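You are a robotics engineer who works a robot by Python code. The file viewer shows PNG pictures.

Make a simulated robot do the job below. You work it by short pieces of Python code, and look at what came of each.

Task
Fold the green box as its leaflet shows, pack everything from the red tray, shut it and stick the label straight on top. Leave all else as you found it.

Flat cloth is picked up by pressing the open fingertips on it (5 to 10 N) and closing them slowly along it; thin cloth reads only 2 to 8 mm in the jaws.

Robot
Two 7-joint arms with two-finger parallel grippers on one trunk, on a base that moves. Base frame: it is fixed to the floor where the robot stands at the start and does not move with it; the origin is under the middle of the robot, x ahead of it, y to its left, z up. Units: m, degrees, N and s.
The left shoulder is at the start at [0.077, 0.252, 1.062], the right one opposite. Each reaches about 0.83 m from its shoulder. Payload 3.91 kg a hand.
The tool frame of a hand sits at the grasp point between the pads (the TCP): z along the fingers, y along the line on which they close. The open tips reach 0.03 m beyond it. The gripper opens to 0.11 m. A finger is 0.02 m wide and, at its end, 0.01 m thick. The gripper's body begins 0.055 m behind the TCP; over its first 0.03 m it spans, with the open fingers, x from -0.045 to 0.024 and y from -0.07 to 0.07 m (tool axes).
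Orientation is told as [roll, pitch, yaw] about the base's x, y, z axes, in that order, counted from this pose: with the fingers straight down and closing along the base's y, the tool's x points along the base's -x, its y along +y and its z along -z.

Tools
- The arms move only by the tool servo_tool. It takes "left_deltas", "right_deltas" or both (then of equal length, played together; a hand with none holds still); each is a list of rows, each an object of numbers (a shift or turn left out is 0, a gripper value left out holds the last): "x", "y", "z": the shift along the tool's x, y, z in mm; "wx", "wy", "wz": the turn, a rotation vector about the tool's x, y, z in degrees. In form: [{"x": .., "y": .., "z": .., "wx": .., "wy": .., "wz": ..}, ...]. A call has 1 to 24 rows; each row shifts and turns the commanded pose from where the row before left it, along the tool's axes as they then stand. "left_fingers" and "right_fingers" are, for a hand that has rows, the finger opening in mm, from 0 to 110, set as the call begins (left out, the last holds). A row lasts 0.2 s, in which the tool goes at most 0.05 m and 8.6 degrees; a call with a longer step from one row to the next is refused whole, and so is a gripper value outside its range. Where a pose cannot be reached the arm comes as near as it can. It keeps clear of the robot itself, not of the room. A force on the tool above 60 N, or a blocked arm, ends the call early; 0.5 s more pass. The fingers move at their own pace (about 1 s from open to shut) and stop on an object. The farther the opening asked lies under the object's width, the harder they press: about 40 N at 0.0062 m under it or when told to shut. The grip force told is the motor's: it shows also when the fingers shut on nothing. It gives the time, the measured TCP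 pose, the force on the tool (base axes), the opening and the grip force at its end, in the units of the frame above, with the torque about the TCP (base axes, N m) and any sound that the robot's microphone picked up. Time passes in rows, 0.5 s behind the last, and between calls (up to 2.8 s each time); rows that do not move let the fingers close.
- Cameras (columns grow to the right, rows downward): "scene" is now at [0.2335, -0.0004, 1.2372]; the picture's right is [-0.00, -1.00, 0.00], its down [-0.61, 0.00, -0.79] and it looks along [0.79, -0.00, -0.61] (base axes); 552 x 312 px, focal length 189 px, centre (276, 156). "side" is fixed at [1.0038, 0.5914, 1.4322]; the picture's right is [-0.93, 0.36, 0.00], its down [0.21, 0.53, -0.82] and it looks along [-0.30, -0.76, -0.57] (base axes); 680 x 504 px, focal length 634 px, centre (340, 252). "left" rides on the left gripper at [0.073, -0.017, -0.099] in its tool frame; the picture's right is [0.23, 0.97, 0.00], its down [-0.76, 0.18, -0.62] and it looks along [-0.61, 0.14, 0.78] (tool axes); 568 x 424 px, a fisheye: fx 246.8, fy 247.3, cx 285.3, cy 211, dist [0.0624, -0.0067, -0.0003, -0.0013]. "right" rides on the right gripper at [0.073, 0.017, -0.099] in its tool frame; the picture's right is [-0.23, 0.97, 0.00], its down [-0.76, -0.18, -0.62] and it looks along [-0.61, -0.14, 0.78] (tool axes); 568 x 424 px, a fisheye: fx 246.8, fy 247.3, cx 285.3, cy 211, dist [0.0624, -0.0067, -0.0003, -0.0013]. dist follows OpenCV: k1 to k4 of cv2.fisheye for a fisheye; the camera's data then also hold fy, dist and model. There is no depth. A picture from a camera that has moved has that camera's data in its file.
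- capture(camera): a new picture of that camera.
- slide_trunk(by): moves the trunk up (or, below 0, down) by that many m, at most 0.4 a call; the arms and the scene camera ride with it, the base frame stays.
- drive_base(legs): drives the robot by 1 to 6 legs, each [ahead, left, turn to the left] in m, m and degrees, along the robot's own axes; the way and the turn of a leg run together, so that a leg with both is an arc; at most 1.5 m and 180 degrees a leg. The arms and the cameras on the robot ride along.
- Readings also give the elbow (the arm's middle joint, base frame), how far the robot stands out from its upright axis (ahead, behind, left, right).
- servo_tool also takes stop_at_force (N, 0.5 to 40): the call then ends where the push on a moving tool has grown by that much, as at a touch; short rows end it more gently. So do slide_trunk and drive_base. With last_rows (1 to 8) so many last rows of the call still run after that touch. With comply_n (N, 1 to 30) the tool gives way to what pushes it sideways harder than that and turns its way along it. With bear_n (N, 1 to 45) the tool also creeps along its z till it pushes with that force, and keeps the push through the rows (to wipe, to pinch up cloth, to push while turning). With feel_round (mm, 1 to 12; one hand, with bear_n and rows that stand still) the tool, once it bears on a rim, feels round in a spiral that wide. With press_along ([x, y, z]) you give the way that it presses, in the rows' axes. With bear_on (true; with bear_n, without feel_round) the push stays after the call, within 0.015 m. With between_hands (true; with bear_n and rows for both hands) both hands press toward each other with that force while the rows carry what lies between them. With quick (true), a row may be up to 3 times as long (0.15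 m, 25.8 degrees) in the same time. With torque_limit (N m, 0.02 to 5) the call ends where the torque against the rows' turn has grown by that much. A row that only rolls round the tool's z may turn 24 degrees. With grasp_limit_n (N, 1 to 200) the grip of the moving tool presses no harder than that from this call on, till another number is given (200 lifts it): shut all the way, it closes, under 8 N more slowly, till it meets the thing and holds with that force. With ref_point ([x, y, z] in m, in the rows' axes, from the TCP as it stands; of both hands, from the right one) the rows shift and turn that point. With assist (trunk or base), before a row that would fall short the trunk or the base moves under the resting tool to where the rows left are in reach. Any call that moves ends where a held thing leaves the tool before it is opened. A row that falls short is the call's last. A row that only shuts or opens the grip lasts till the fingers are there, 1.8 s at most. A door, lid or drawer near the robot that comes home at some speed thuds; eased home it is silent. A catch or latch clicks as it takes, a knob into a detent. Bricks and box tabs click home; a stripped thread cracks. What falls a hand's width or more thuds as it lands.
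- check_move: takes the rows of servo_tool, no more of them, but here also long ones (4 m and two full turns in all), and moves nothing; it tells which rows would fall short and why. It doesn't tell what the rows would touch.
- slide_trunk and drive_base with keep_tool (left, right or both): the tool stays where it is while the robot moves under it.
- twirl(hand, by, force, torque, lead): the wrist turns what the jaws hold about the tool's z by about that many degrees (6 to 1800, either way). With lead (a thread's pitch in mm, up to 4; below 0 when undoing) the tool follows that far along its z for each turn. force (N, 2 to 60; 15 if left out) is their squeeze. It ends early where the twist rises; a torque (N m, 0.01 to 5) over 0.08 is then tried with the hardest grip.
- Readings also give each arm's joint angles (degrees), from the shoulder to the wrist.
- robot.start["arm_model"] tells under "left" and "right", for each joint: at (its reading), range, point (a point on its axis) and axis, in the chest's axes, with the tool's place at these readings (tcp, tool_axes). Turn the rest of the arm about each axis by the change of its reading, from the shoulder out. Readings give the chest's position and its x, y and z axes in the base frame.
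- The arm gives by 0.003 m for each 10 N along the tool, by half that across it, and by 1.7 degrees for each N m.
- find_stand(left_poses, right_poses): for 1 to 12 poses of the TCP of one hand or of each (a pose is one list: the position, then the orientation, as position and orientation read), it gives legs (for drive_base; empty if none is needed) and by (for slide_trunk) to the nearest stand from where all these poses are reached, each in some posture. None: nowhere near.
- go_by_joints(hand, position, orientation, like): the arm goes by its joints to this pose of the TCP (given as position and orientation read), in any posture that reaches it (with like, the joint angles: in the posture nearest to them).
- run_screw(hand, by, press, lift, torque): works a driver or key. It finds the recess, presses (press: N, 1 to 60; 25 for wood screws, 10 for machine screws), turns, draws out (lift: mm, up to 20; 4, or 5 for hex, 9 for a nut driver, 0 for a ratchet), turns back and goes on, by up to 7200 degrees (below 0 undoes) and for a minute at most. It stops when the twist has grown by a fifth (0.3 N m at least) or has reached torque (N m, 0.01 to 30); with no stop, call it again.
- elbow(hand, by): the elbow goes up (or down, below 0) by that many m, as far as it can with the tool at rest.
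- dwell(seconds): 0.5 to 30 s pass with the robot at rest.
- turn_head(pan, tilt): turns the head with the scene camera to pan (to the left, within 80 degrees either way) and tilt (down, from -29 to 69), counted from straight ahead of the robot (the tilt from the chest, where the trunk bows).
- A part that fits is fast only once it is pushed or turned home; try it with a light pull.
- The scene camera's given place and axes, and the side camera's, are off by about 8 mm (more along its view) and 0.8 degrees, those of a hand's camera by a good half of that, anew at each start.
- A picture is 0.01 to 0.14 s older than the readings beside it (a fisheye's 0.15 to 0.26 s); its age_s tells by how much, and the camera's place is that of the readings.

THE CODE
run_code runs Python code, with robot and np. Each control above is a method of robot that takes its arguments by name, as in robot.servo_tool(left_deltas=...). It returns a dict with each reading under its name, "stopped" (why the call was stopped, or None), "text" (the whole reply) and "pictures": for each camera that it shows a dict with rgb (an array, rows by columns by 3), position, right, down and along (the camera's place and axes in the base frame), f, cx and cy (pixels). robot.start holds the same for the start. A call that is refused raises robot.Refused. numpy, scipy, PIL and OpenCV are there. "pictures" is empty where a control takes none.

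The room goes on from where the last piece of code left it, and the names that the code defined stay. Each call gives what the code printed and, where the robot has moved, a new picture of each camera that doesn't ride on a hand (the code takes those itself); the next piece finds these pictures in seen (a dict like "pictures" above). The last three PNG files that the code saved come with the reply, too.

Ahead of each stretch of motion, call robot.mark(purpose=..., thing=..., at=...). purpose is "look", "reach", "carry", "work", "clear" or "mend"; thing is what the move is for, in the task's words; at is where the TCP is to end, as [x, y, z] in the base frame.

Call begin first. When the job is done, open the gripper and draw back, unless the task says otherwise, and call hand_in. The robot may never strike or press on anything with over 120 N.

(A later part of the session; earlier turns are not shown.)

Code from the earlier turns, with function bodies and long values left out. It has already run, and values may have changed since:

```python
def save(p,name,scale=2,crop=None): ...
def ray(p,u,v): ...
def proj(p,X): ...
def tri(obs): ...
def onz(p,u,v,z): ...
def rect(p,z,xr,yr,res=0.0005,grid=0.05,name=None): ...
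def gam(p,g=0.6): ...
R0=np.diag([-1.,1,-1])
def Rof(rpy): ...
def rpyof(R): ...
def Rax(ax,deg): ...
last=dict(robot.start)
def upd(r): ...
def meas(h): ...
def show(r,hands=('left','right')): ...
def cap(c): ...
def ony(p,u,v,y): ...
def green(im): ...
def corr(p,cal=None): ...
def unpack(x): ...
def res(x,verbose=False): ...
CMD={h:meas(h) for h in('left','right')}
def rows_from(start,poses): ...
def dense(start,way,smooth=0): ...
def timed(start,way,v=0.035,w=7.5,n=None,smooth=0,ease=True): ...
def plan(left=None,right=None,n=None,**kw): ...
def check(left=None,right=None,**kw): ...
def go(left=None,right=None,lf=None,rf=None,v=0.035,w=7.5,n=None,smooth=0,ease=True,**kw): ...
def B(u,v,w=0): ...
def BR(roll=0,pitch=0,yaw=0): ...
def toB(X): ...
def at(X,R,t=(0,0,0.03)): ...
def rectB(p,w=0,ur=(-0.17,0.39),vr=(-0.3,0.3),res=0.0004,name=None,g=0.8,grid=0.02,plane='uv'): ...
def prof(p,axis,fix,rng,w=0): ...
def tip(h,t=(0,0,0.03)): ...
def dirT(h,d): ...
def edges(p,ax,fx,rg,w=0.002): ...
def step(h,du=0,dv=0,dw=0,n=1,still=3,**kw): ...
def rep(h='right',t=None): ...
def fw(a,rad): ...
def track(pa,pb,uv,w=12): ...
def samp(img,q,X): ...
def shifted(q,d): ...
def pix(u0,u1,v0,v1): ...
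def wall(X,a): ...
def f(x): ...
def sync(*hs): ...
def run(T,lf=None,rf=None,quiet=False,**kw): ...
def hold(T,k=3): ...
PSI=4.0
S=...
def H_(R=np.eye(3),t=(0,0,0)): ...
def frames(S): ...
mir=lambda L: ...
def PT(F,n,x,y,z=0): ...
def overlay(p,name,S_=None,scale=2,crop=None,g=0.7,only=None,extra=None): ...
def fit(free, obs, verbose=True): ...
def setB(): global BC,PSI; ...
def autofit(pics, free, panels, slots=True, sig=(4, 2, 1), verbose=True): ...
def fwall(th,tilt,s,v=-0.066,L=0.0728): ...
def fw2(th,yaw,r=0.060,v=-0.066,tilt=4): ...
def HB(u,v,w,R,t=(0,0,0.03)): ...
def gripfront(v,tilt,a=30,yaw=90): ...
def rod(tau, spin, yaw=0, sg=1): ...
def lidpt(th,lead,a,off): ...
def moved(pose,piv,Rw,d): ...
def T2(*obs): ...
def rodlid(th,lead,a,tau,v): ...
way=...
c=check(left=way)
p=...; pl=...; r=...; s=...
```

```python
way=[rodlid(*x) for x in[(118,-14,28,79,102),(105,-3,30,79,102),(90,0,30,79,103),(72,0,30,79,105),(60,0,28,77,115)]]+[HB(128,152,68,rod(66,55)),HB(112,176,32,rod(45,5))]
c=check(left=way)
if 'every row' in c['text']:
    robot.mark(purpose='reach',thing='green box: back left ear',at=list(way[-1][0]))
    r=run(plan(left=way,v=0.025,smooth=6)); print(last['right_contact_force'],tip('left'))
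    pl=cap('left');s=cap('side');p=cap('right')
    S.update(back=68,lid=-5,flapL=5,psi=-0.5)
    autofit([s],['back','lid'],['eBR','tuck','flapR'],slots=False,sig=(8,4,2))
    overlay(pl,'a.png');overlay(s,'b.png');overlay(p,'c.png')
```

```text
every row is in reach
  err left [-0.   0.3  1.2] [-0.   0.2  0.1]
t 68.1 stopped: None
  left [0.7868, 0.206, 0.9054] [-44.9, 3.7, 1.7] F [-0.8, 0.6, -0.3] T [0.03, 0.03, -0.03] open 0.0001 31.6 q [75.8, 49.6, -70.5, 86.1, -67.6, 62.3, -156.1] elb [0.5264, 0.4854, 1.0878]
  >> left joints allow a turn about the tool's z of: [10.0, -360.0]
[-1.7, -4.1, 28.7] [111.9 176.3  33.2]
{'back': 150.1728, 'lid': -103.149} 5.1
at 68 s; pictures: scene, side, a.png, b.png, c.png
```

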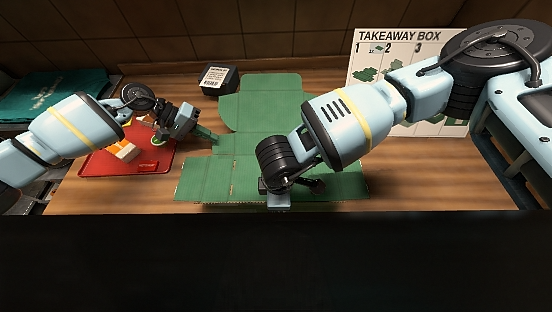

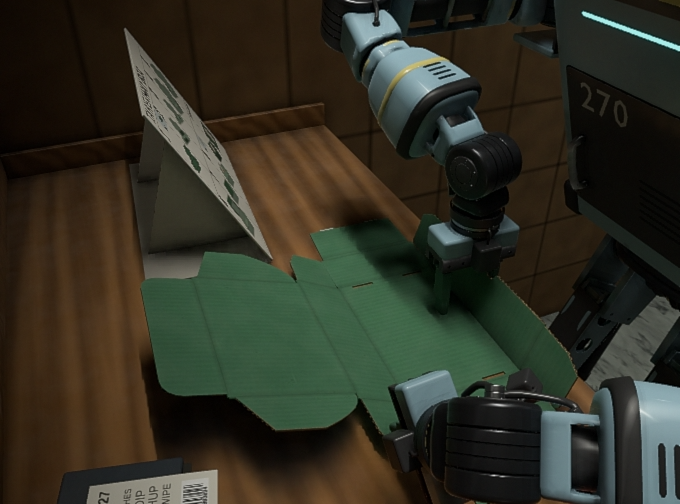

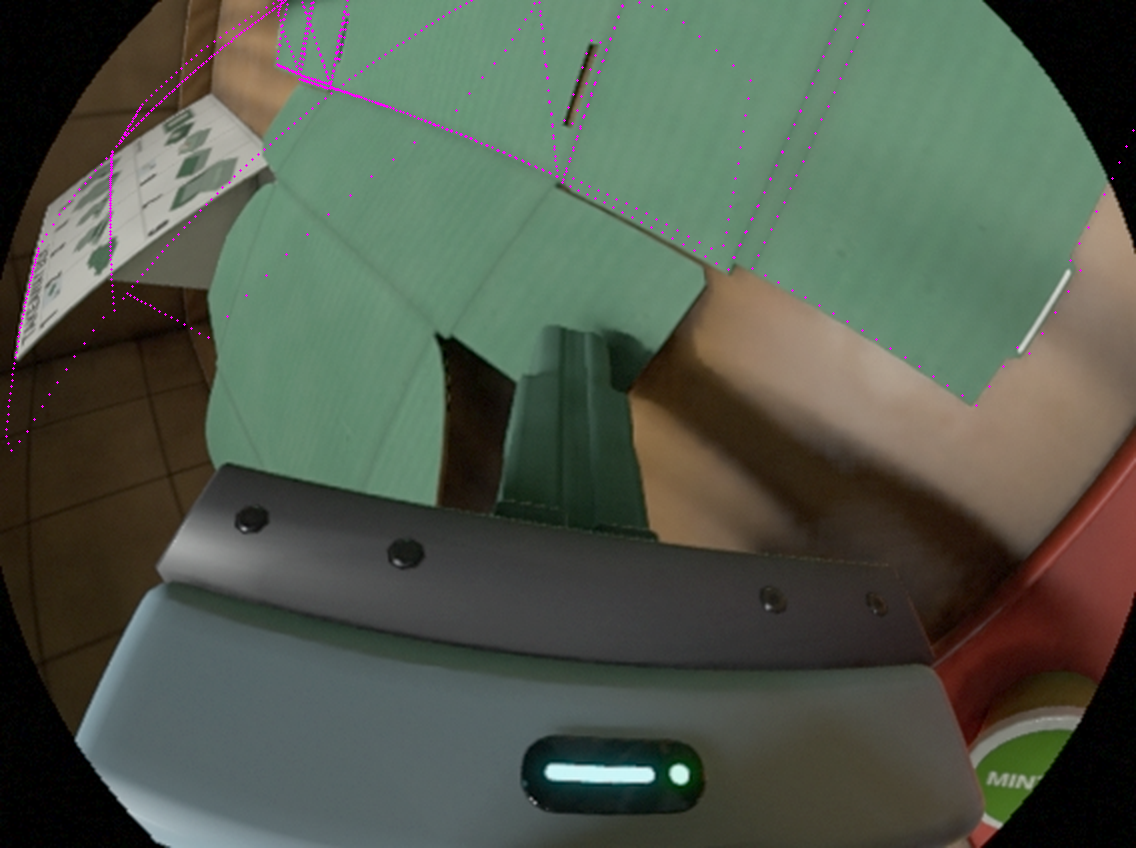

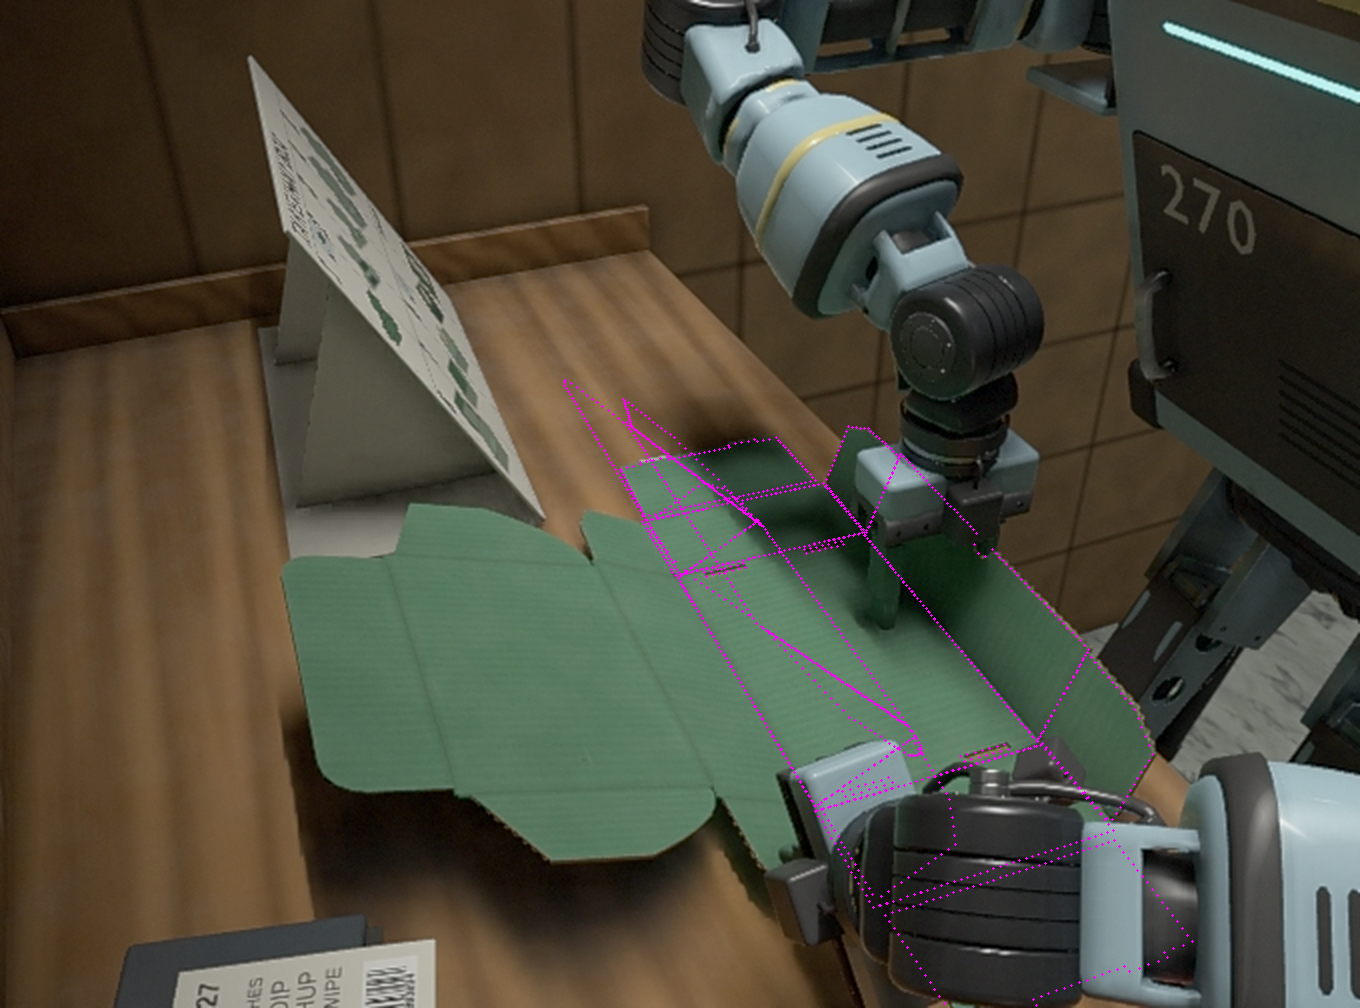

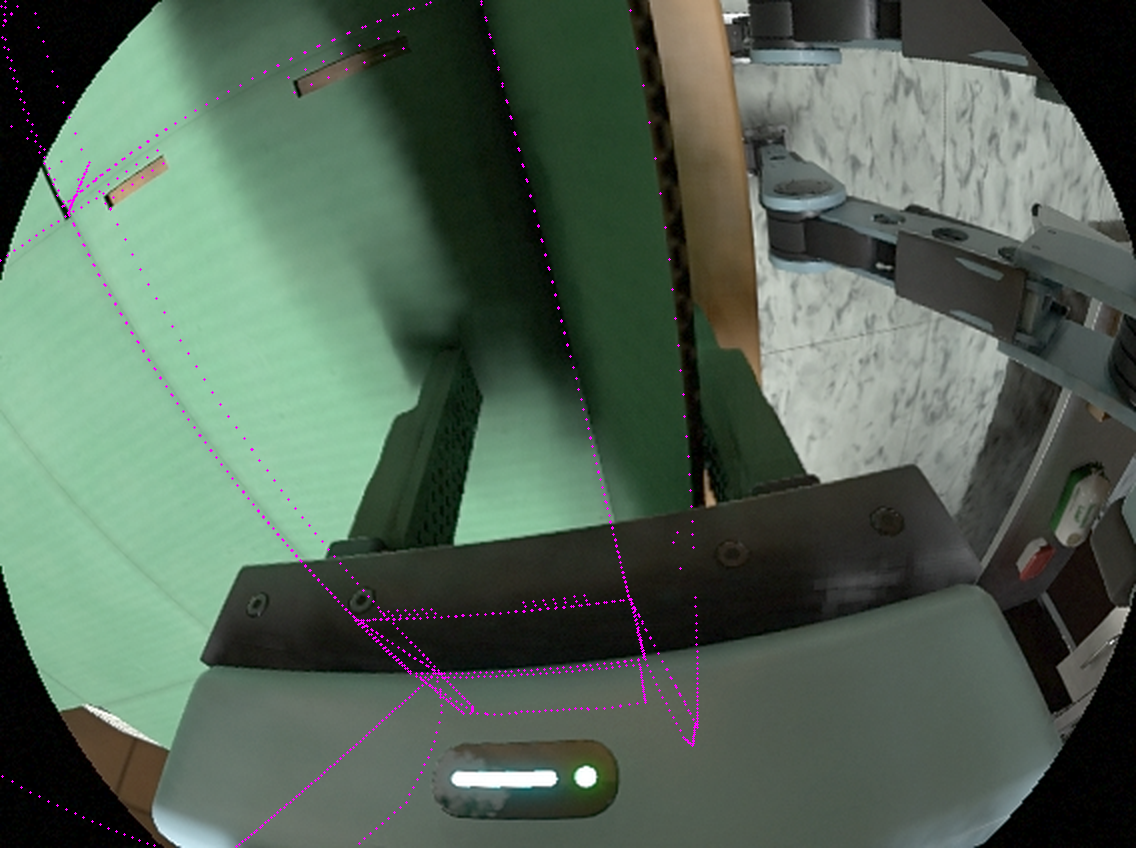

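```python
S.update(back=35,lid=-20,tuck=0,flapL=0,flapR=0,eBL=0,eBR=0)
def ob(p,n,a,b,X,Y,k=2): return (p,n,a,b,X/k,Y/k)
obs=[ob(s,'flapL',121,64.3,551,860),ob(s,'flapR',-121,64.3,409,504),ob(s,'lid',-108.7,149,455,794),ob(s,'lid',108.7,149,386,556),ob(s,'eBR',-55,73,585,511),ob(s,'lid',-108.7,0,714,789),ob(s,'lid',108.7,0,594,563),
 ob(s,'base',40.3,-114,726,569),ob(s,'base',-40.3,114,987,752),ob(s,'inR',-70.5,71.6,621,466),
 ob(pl,'lid',-108.7,0,438,334),ob(pl,'eBL',55,73,631,391),ob(pl,'inL',70.5,71.6,975,405),ob(pl,'base',40.3,114,580,85),ob(pl,'outL',77.5,73,733,272),
 ob(p,'base',40.3,-114,136,182),ob(p,'base',-40.3,-114,351,67)]
fit(['x','y','psi','back','lid','flapL','flapR','eBL','eBR'],obs)
overlay(pl,'a.png');overlay(s,'b.png')
setB()
def inP(n,X): return (np.linalg.inv(frames(S)[n])@np.append(np.asarray(X)*1000,1))[:3].round(1)
pp,RR=meas('left')
for t in[(.01,.01,.03),(-.01,.01,.03),(.01,-.01,.03),(-.01,-.01,.03)]: print(inP('eBL',pp+RR@np.array(t)))
```

```text
{'x': np.float64(0.6672), 'y': np.float64(0.0132), 'psi': np.float64(-0.537), 'back': np.float64(26.6231), 'lid': np.float64(-7.6228), 'flapL': np.float64(14.5921), 'flapR': np.float64(0.9215), 'eBL': np.float64(-5.5655), 'eBR': np.float64(-0.2005)} res [-2.1 -0.4  0.5  0.1  0.2 -0.2 -0.5 -0.5  0.1  0.  -1.8 -0.7  1.5  2.7  0.6  0.6 -0.2  0.7  0.5  1.6  1.5 -5.  -2.7  9.8  2.9 -0.4  2.2 -2.7 -0.6
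 -1.9 -1.5 -1.6 -1.  -1.9]
[39.  61.1 16.2]
[56.2 62.8  6.2]
[46.6 45.8 26.7]
[63.9 47.6 16.8]
at 68 s; pictures: a.png, b.png
```

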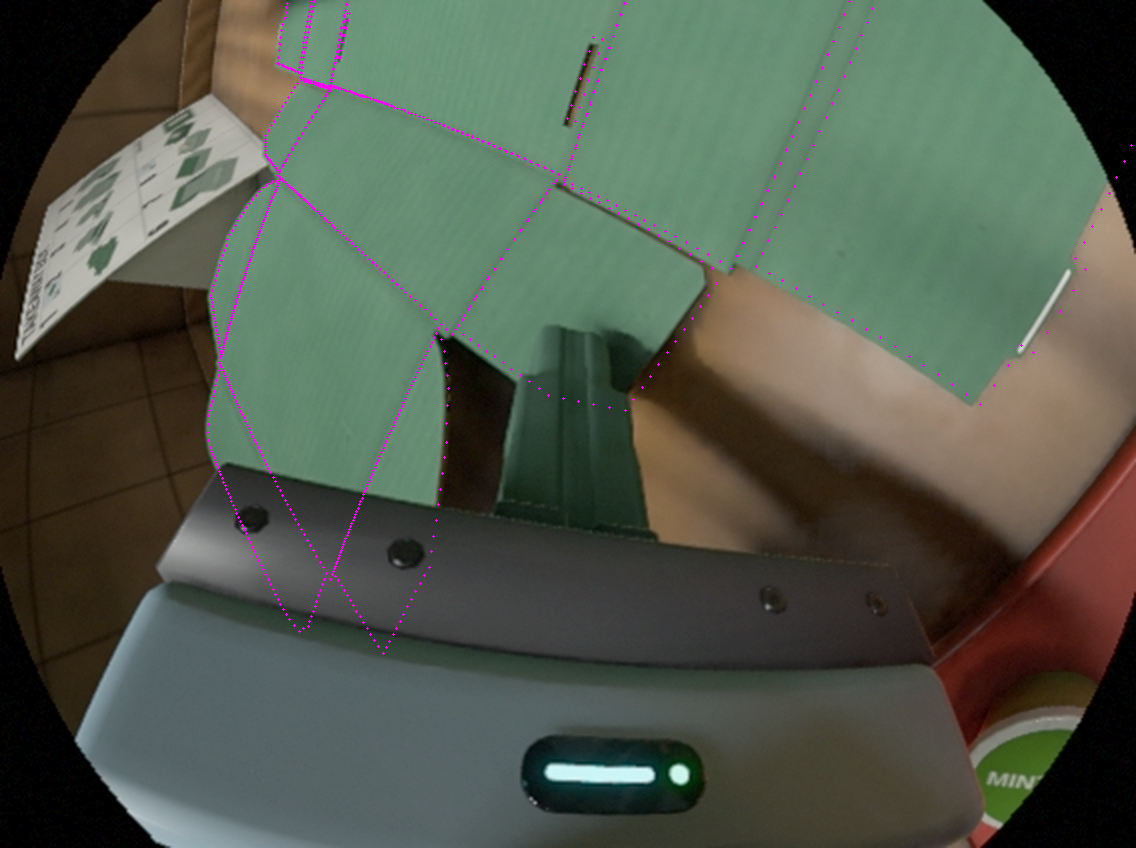

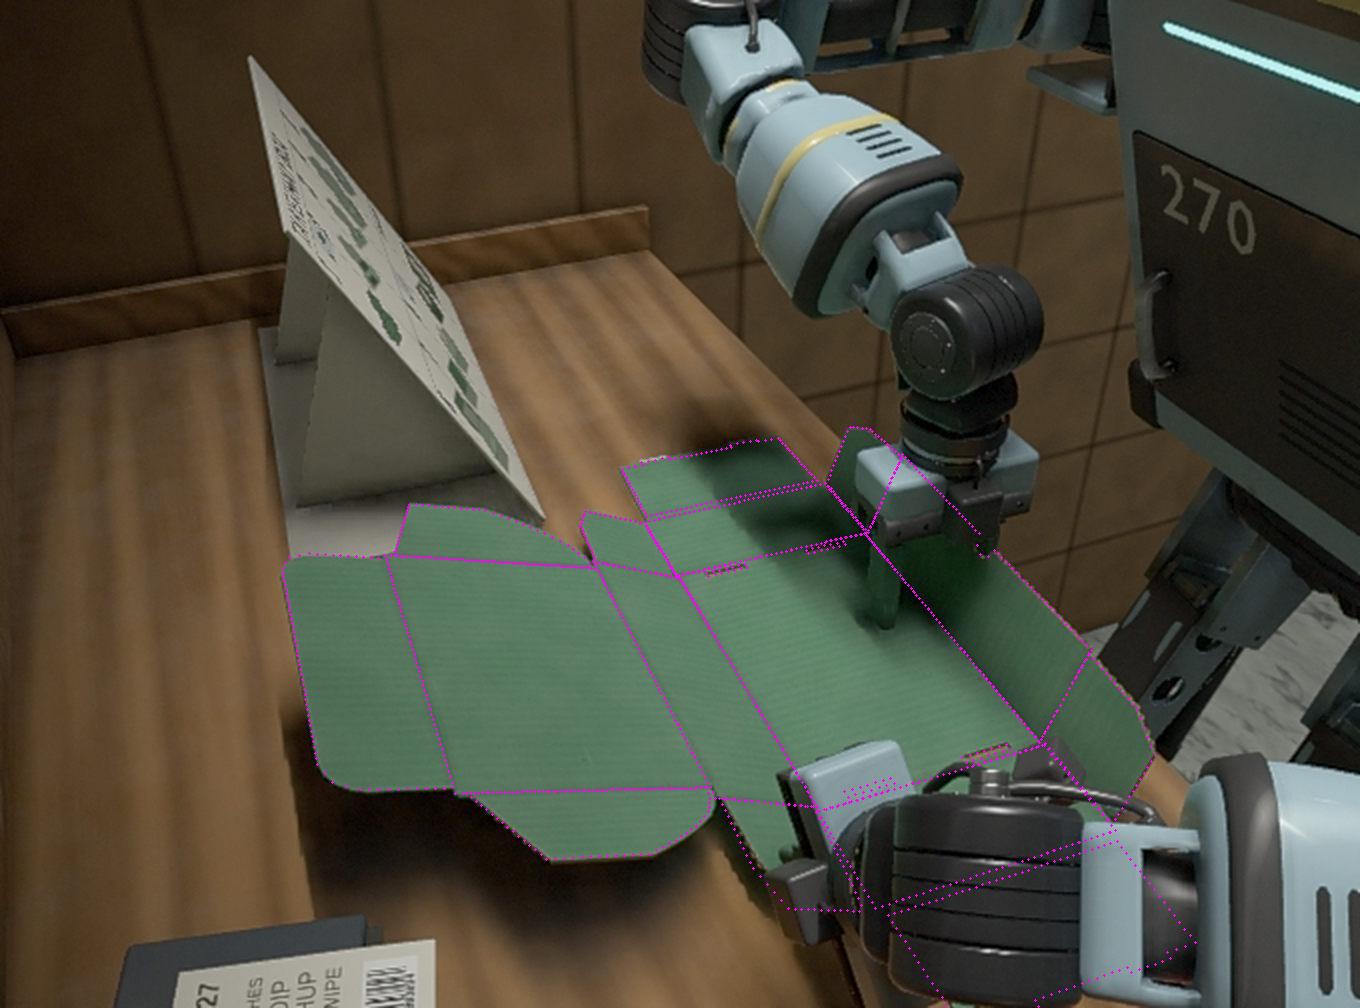

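```python
def push_pose(panel,x,y,R,half=(0.010,0.010),cy=0.0,**ang):
    F=frames({**S,**ang}); X=PT(F,panel,x,y,-1.2); n=-F[panel][:3,2]
    nt=R.T@n; sup=abs(nt[0])*half[0]+abs(nt[1])*half[1]
    return at(X+n*sup,R,(0,cy,0.03))
R1=rod(45,5);R2=rod(38,10)
way1=[HB(85,208,47,R1),HB(-60,210,45,R1),HB(-114,204,42,R2),HB(-114,174,35,R2)]
arc=[push_pose('eFL',-36,53,R2,eFL=e) for e in(8,20,35,50,65,78,90)]
c=check(left=way1+arc)
if 'every row' in c['text']:
    robot.mark(purpose='work',thing='green box: fold the front left ear in',at=list(arc[-1][0]))
    TL=timed(CMD['left'],way1+arc[:1],v=0.04,smooth=5); TL+=timed(TL[-1],arc[1:],v=0.016,smooth=2)
    r=run({'left':TL}); print(last['right_contact_force'],tip('left'))
    pl=cap('left');s=cap('side');S.update(eFL=90)
    overlay(pl,'a.png');overlay(s,'b.png')
```

```text
every row is in reach
  err left [-0.8 -0.7  0.6] [ 0.2 -0.  -0.2]
t 71.6 stopped: None
  left [0.6298, 0.1587, 0.9267] [-37.4, 6.1, 7.2] F [-0.5, 1.4, -0.1] T [0.04, -0.02, 0.01] open 0.0001 31.1 q [71.3, 62.6, -73.6, 126.9, -92.2, 53.9, -115.7] elb [0.4664, 0.5347, 1.1076]
  >> left joints allow a turn about the tool's z of: [50.0, -280.0]
[-2.1, -3.7, 28.7] [-38.8 126.7  52. ]
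at 72 s; pictures: scene, side, a.png, b.png
```

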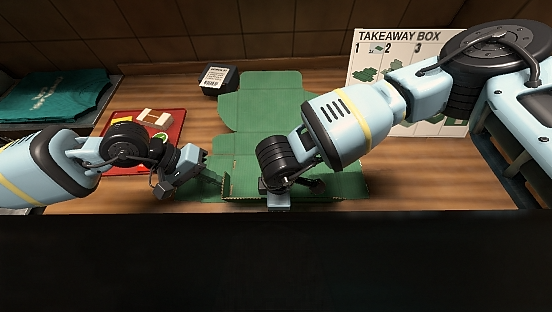

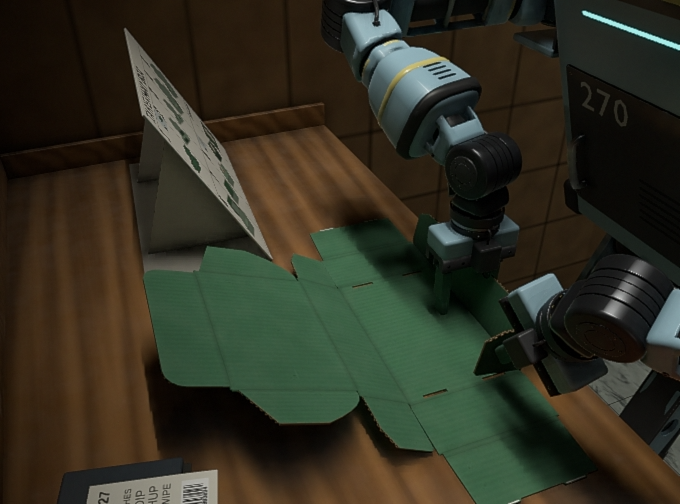

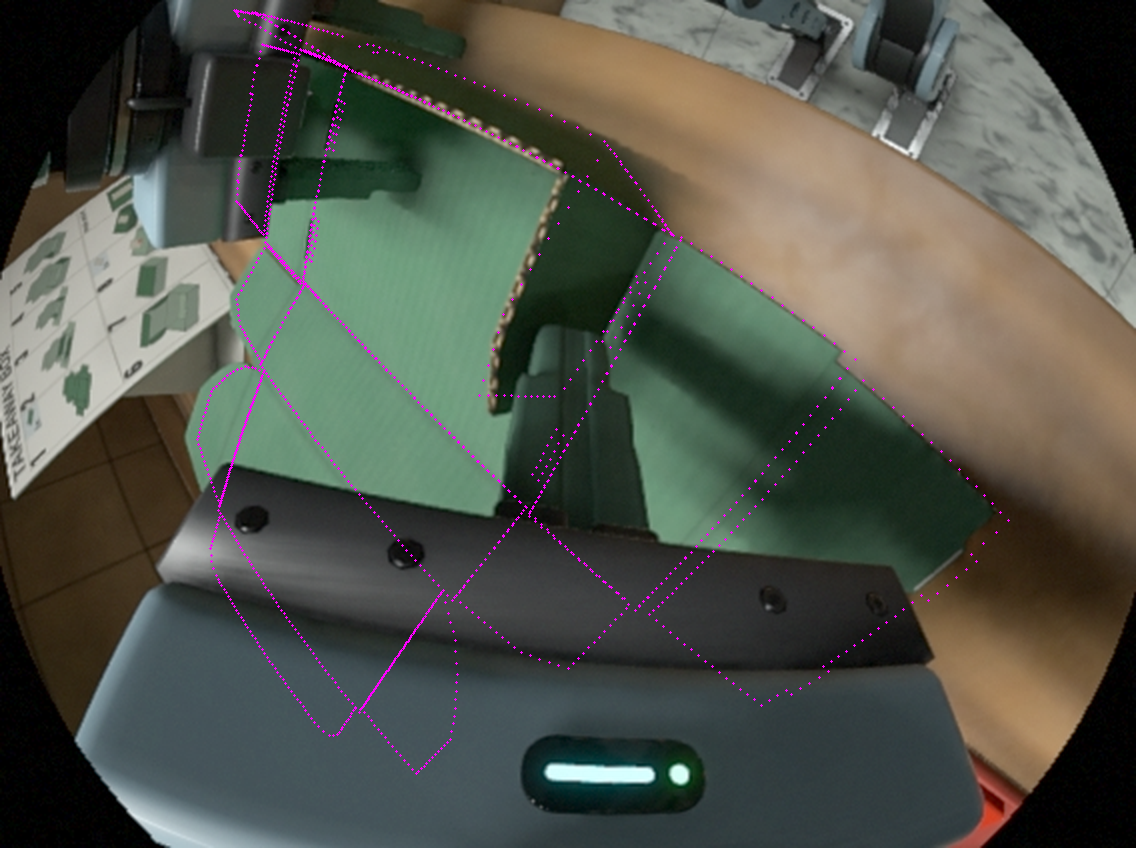

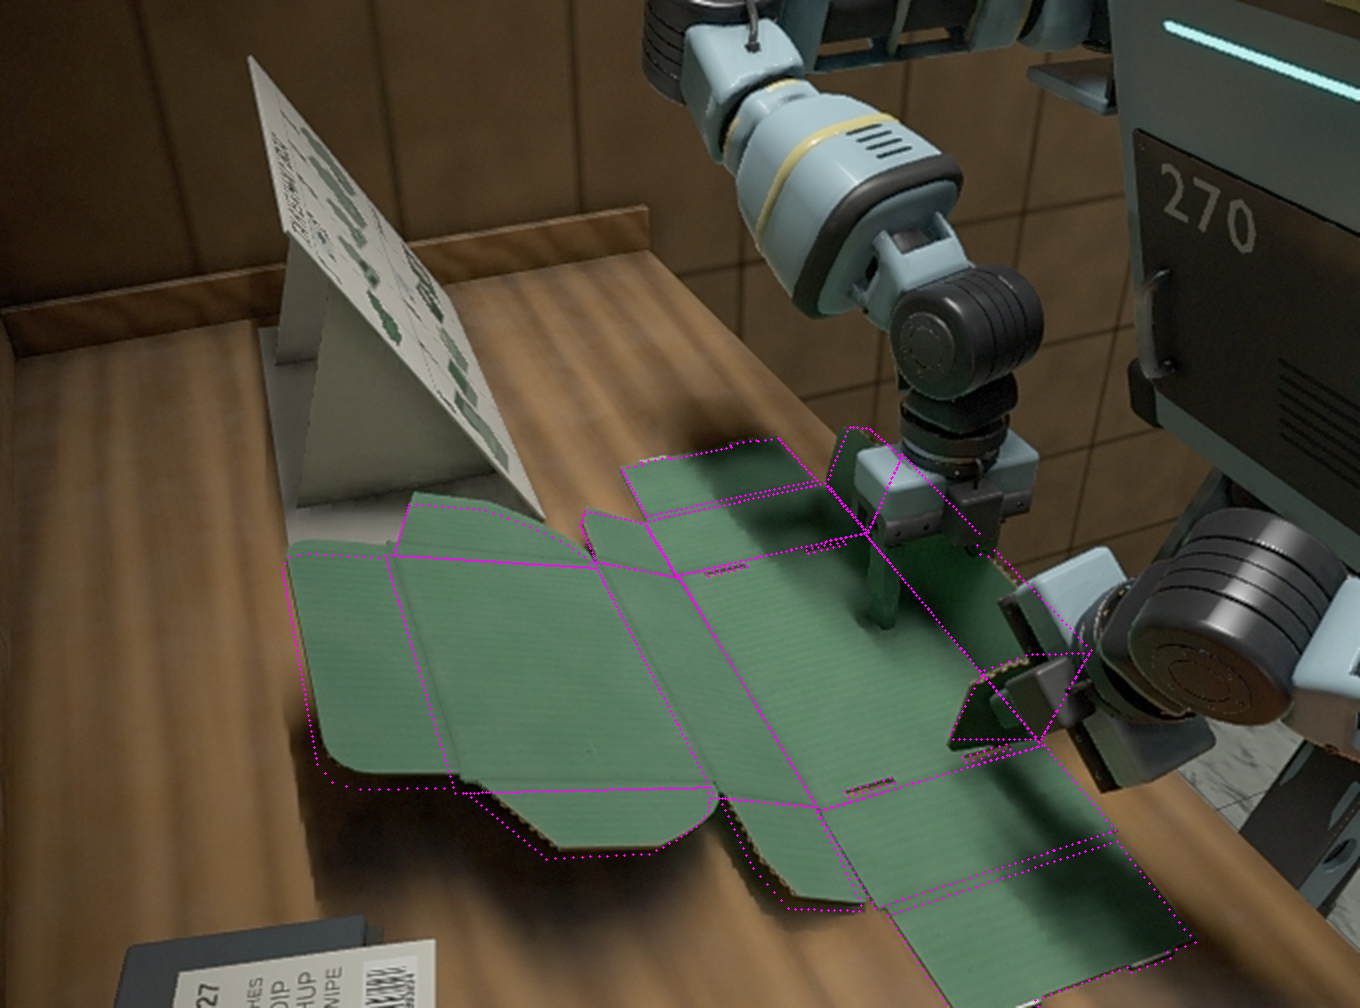

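```python
obs=[ob(s,'flapL',121,64.3,558,849),ob(s,'flapR',-121,64.3,414,493),ob(s,'lid',-108.7,149,460,777),ob(s,'lid',108.7,149,392,542),ob(s,'eBR',-55,73,587,509),ob(s,'eBL',55,73,794,898),ob(s,'eBL',6,73,864,903),ob(s,'lid',-108.7,0,716,787)]
fit(['back','lid','flapL','eBL'],obs)
fit(['front','eFL'],[ob(pl,'front',117,72.3,562,166),ob(pl,'eFL',-55,73,494,410),ob(s,'eFL',-55,73,975,684),ob(s,'eFL',-4,72,950,747)])
print((toB(PT(frames(S),'eBL',45,73,-1.2))*1000).round(1))
RB=rod(28,5)
way=[HB(-42,150,52,R2),HB(-20,200,56,rod(34,8)),HB(60,215,45,RB,(0,0.055,0.03)),HB(116,203,22,RB,(0,0.055,0.03))]
T=plan(left=way,v=0.035,smooth=6)
c=check(left=way)
if 'every row' in c['text']:
    robot.mark(purpose='reach',thing='green box: back left ear',at=list(way[-1][0]))
    # open only once the fingers are clear of the front ear
    k=next(i for i,(p_,R_) in enumerate(T['left']) if toB(p_)[1]>0.19)
    r=run({'left':T['left'][:k+1]},quiet=True); print(tip('left'))
    T2_=timed(CMD['left'],[HB(45,222,40,RB,(0,0.04,0.03)),HB(116,203,22,RB,(0,0.04,0.03))],v=0.028,smooth=6)
    r=run({'left':T2_},lf=80); print(tip('left',(0,0.04,0.03)))
    pl=cap('left');s=cap('side');S.update(eFL=72,front=71)
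    overlay(pl,'a.png');overlay(s,'b.png')
```

```text
{'back': np.float64(28.6599), 'lid': np.float64(-6.329), 'flapL': np.float64(12.9893), 'eBL': np.float64(-1.0044)} res [-2.  -0.6 -0.1 -0.2  0.8  0.1 -1.3 -0.7 -0.4 -0.   0.6  0.4  0.7  0.6 -1.8 -1.4]
{'front': np.float64(78.1369), 'eFL': np.float64(88.7811)} res [10.8  3.7 -1.7  2.7 -2.2  0.3 -2.   1.8]
[117.  190.   19.6]
every row is in reach
t 72.5 stopped: None
  left [0.6374, 0.2058, 0.929] [-35.8, 5.1, 6.9] F [0.4, 0.4, -0.5] T [0.02, -0.02, 0.03] open 0.0001 31.0 q [70.8, 68.8, -71.6, 125.1, -86.0, 55.3, -125.1] elb [0.4442, 0.554, 1.1284]
  >> left joints allow a turn about the tool's z of: [40.0, -290.0]
[-31.4 174.6  53.8]
  err left [ 0.7 -1.4  0. ] [0.  0.1 0. ]
t 74.3 stopped: None
  left [0.7891, 0.1926, 0.9182] [-27.9, 2.4, 3.9] F [-0.6, 0.3, 0.0] T [-0.01, 0.01, 0.04] open 0.0795 0.0 q [81.7, 46.3, -72.6, 92.1, -86.5, 70.0, -136.3] elb [0.5485, 0.4728, 1.1044]
  >> left joints allow a turn about the tool's z of: [30.0, -310.0]
[116.7 201.6  22. ]
at 74 s; pictures: scene, side, a.png, b.png
```

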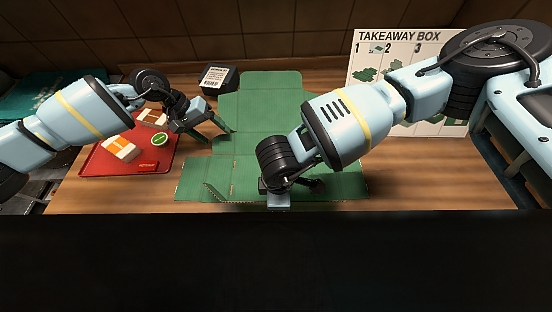

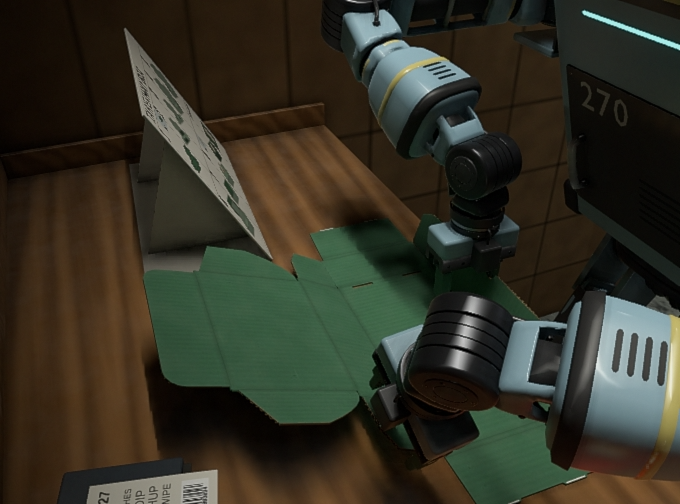

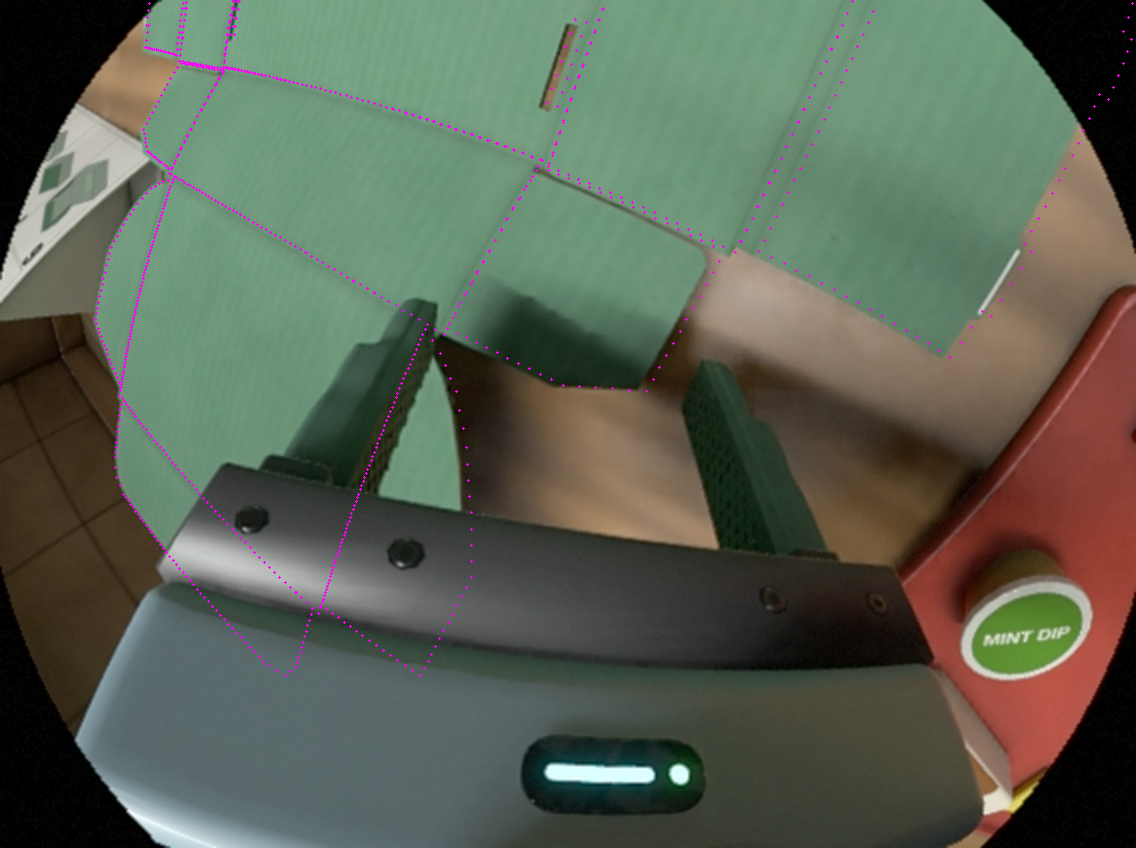

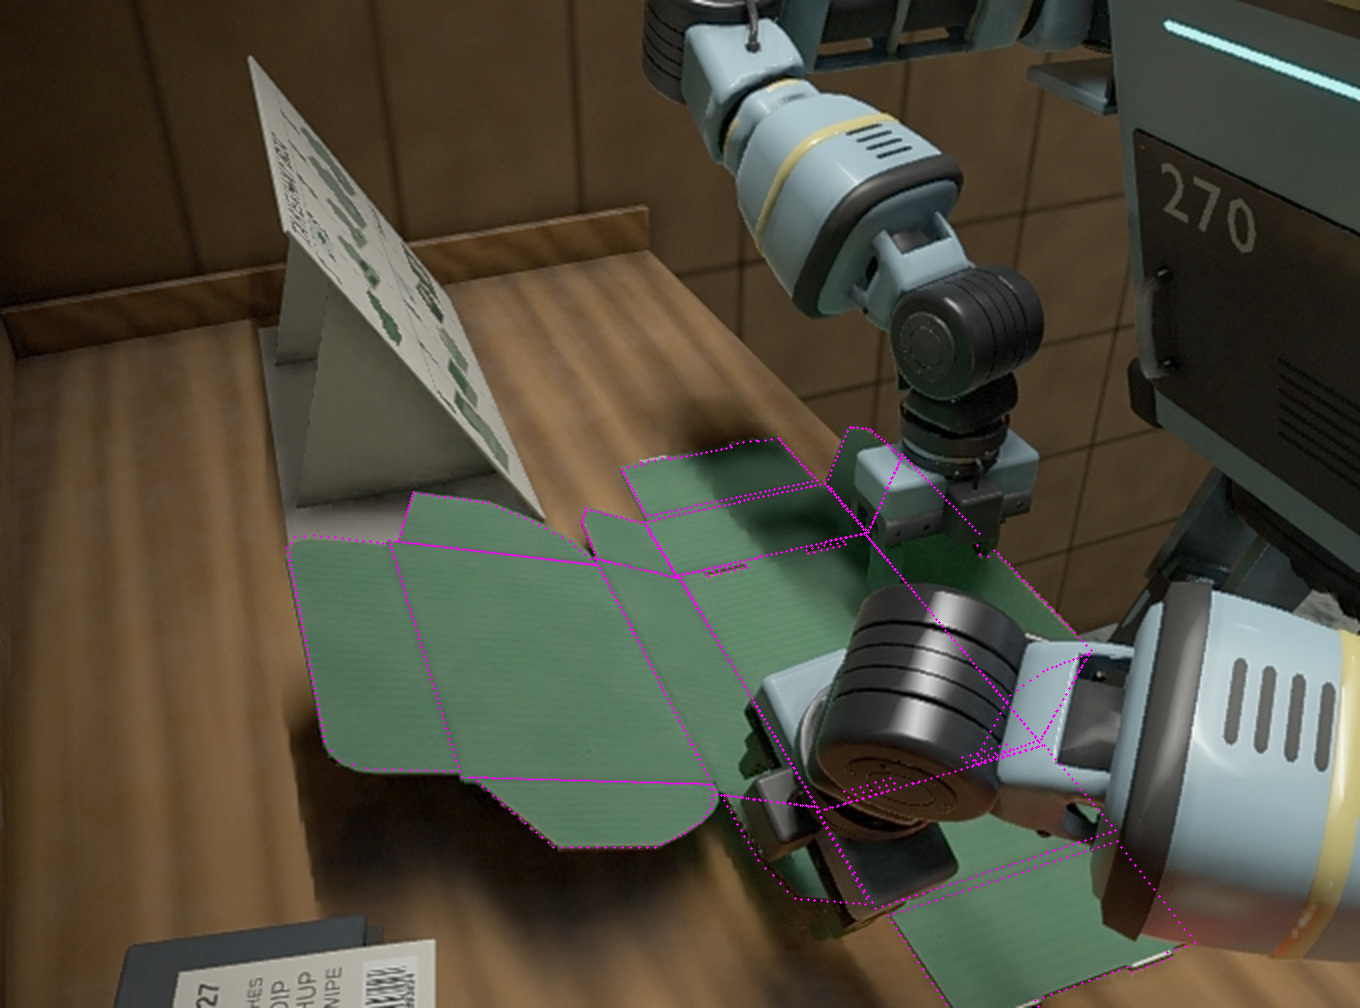

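```python
sc=cap('scene'); save(gam(sc),'a.png',10,(165,140,275,215))
S.update(eFL=45); overlay(sc,'b.png',scale=10,crop=(165,140,275,215))
```

```text
at 74 s; pictures: a.png, b.png
```

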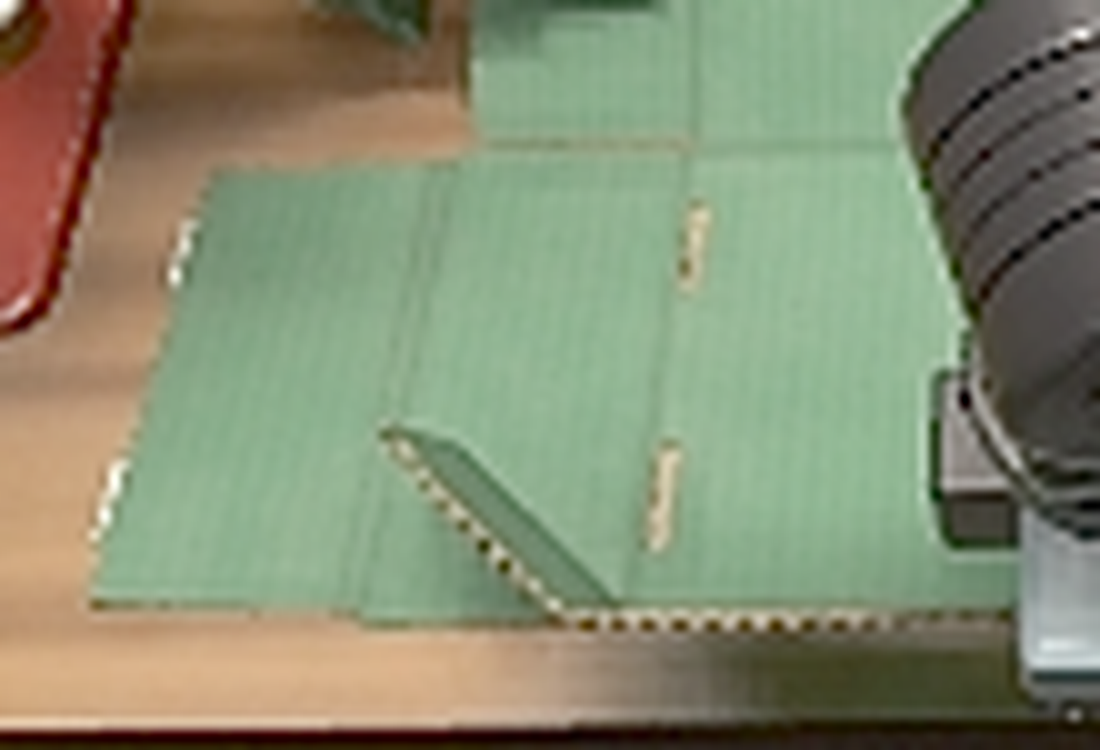

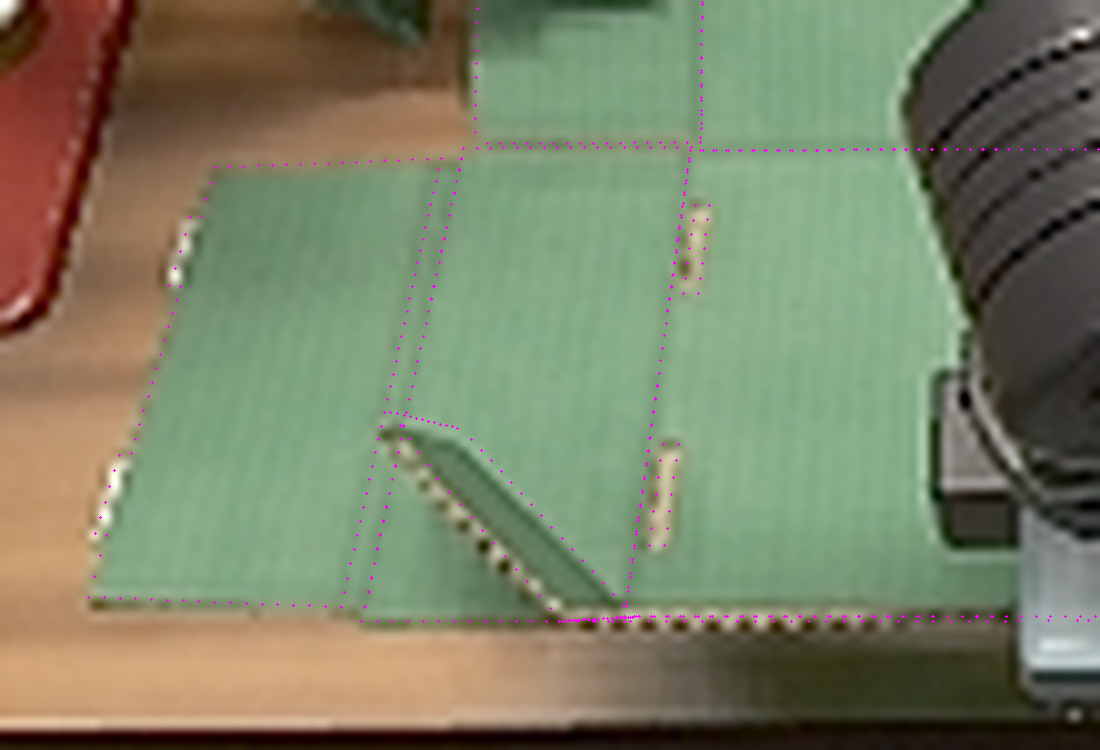

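```python
S.update(eFL=43,front=71,eBL=0)
def ori(tau,lean,spin=0,sg=1):
    # tau: wrist outward; lean: wrist away from the robot
    return Rax([0,0,1],PSI)@Rax([0,1,0],lean)@Rax([1,0,0],-sg*tau)@Rax([0,0,1],sg*spin)@R0
def earA(e,tau,lean,s_,a=48,th=31,op=0.04):
    F=frames({**S,'eBL':e,'back':th}); return at(PT(F,'eBL',a,73,-1.2),ori(tau,lean,3),(0,op,0.03-s_))
def eargrip(th,op=0.0,lift=0):
    F=frames({**S,'eBL':90,'back':th}); R=ori(0,90-th-25)
    return at(PT(F,'eBL',24,30,-1.2 if op else 0)+[0,0,lift],R,(0,op,0.03))
way=[HB(122,194,8,ori(28,0,3),(0,0.04,0.03)),earA(0,28,0,0.0165,a=52,th=29),earA(15,28,0,0.017,a=51),earA(30,27,0,0.018,a=50,th=32),earA(45,23,3,0.019,a=49,th=33),earA(60,16,10,0.021,th=33),earA(75,8,20,0.026,a=49,th=32),eargrip(30,0.04)]
for w_ in way: print((toB(w_[0]+w_[1]@[0,0.04,0.03])*1000).round(1))
up=[eargrip(t) for t in(30,45,60,75,90)]
c=check(left=way+up)
if 'every row' in c['text']:
    robot.mark(purpose='work',thing='green box: fold the back left ear in',at=list(way[-1][0]))
    r=run(plan(left=way,v=0.014,smooth=3))
    pl=cap('left');s=cap('side');S.update(eBL=90,back=30)
    overlay(pl,'a.png');overlay(s,'b.png')
```

```text
[122. 194.   8.]
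[122.4 182.3   9.8]
[110.9 179.8  26.7]
[ 99.9 172.6  40.7]
[ 88.8 162.   52. ]
[ 78.9 148.8  59. ]
[ 71.8 133.4  61.5]
[ 82.1 118.2  38.2]
every row is in reach
  err left [ 0.2  0.4 -0.1] [0.3 0.1 0. ]
t 77.4 stopped: None
  left [0.7674, 0.0909, 0.9137] [0.4, 35.1, -0.3] F [0.1, 1.7, 2.1] T [0.12, 0.0, 0.0] open 0.0797 0.9 q [91.9, 9.7, -84.8, 53.6, -79.9, 108.0, -134.1] elb [0.6416, 0.2769, 1.1179]
  >> left joints allow a turn about the tool's z of: [30.0, -310.0]
at 77 s; pictures: scene, side, a.png, b.png
```

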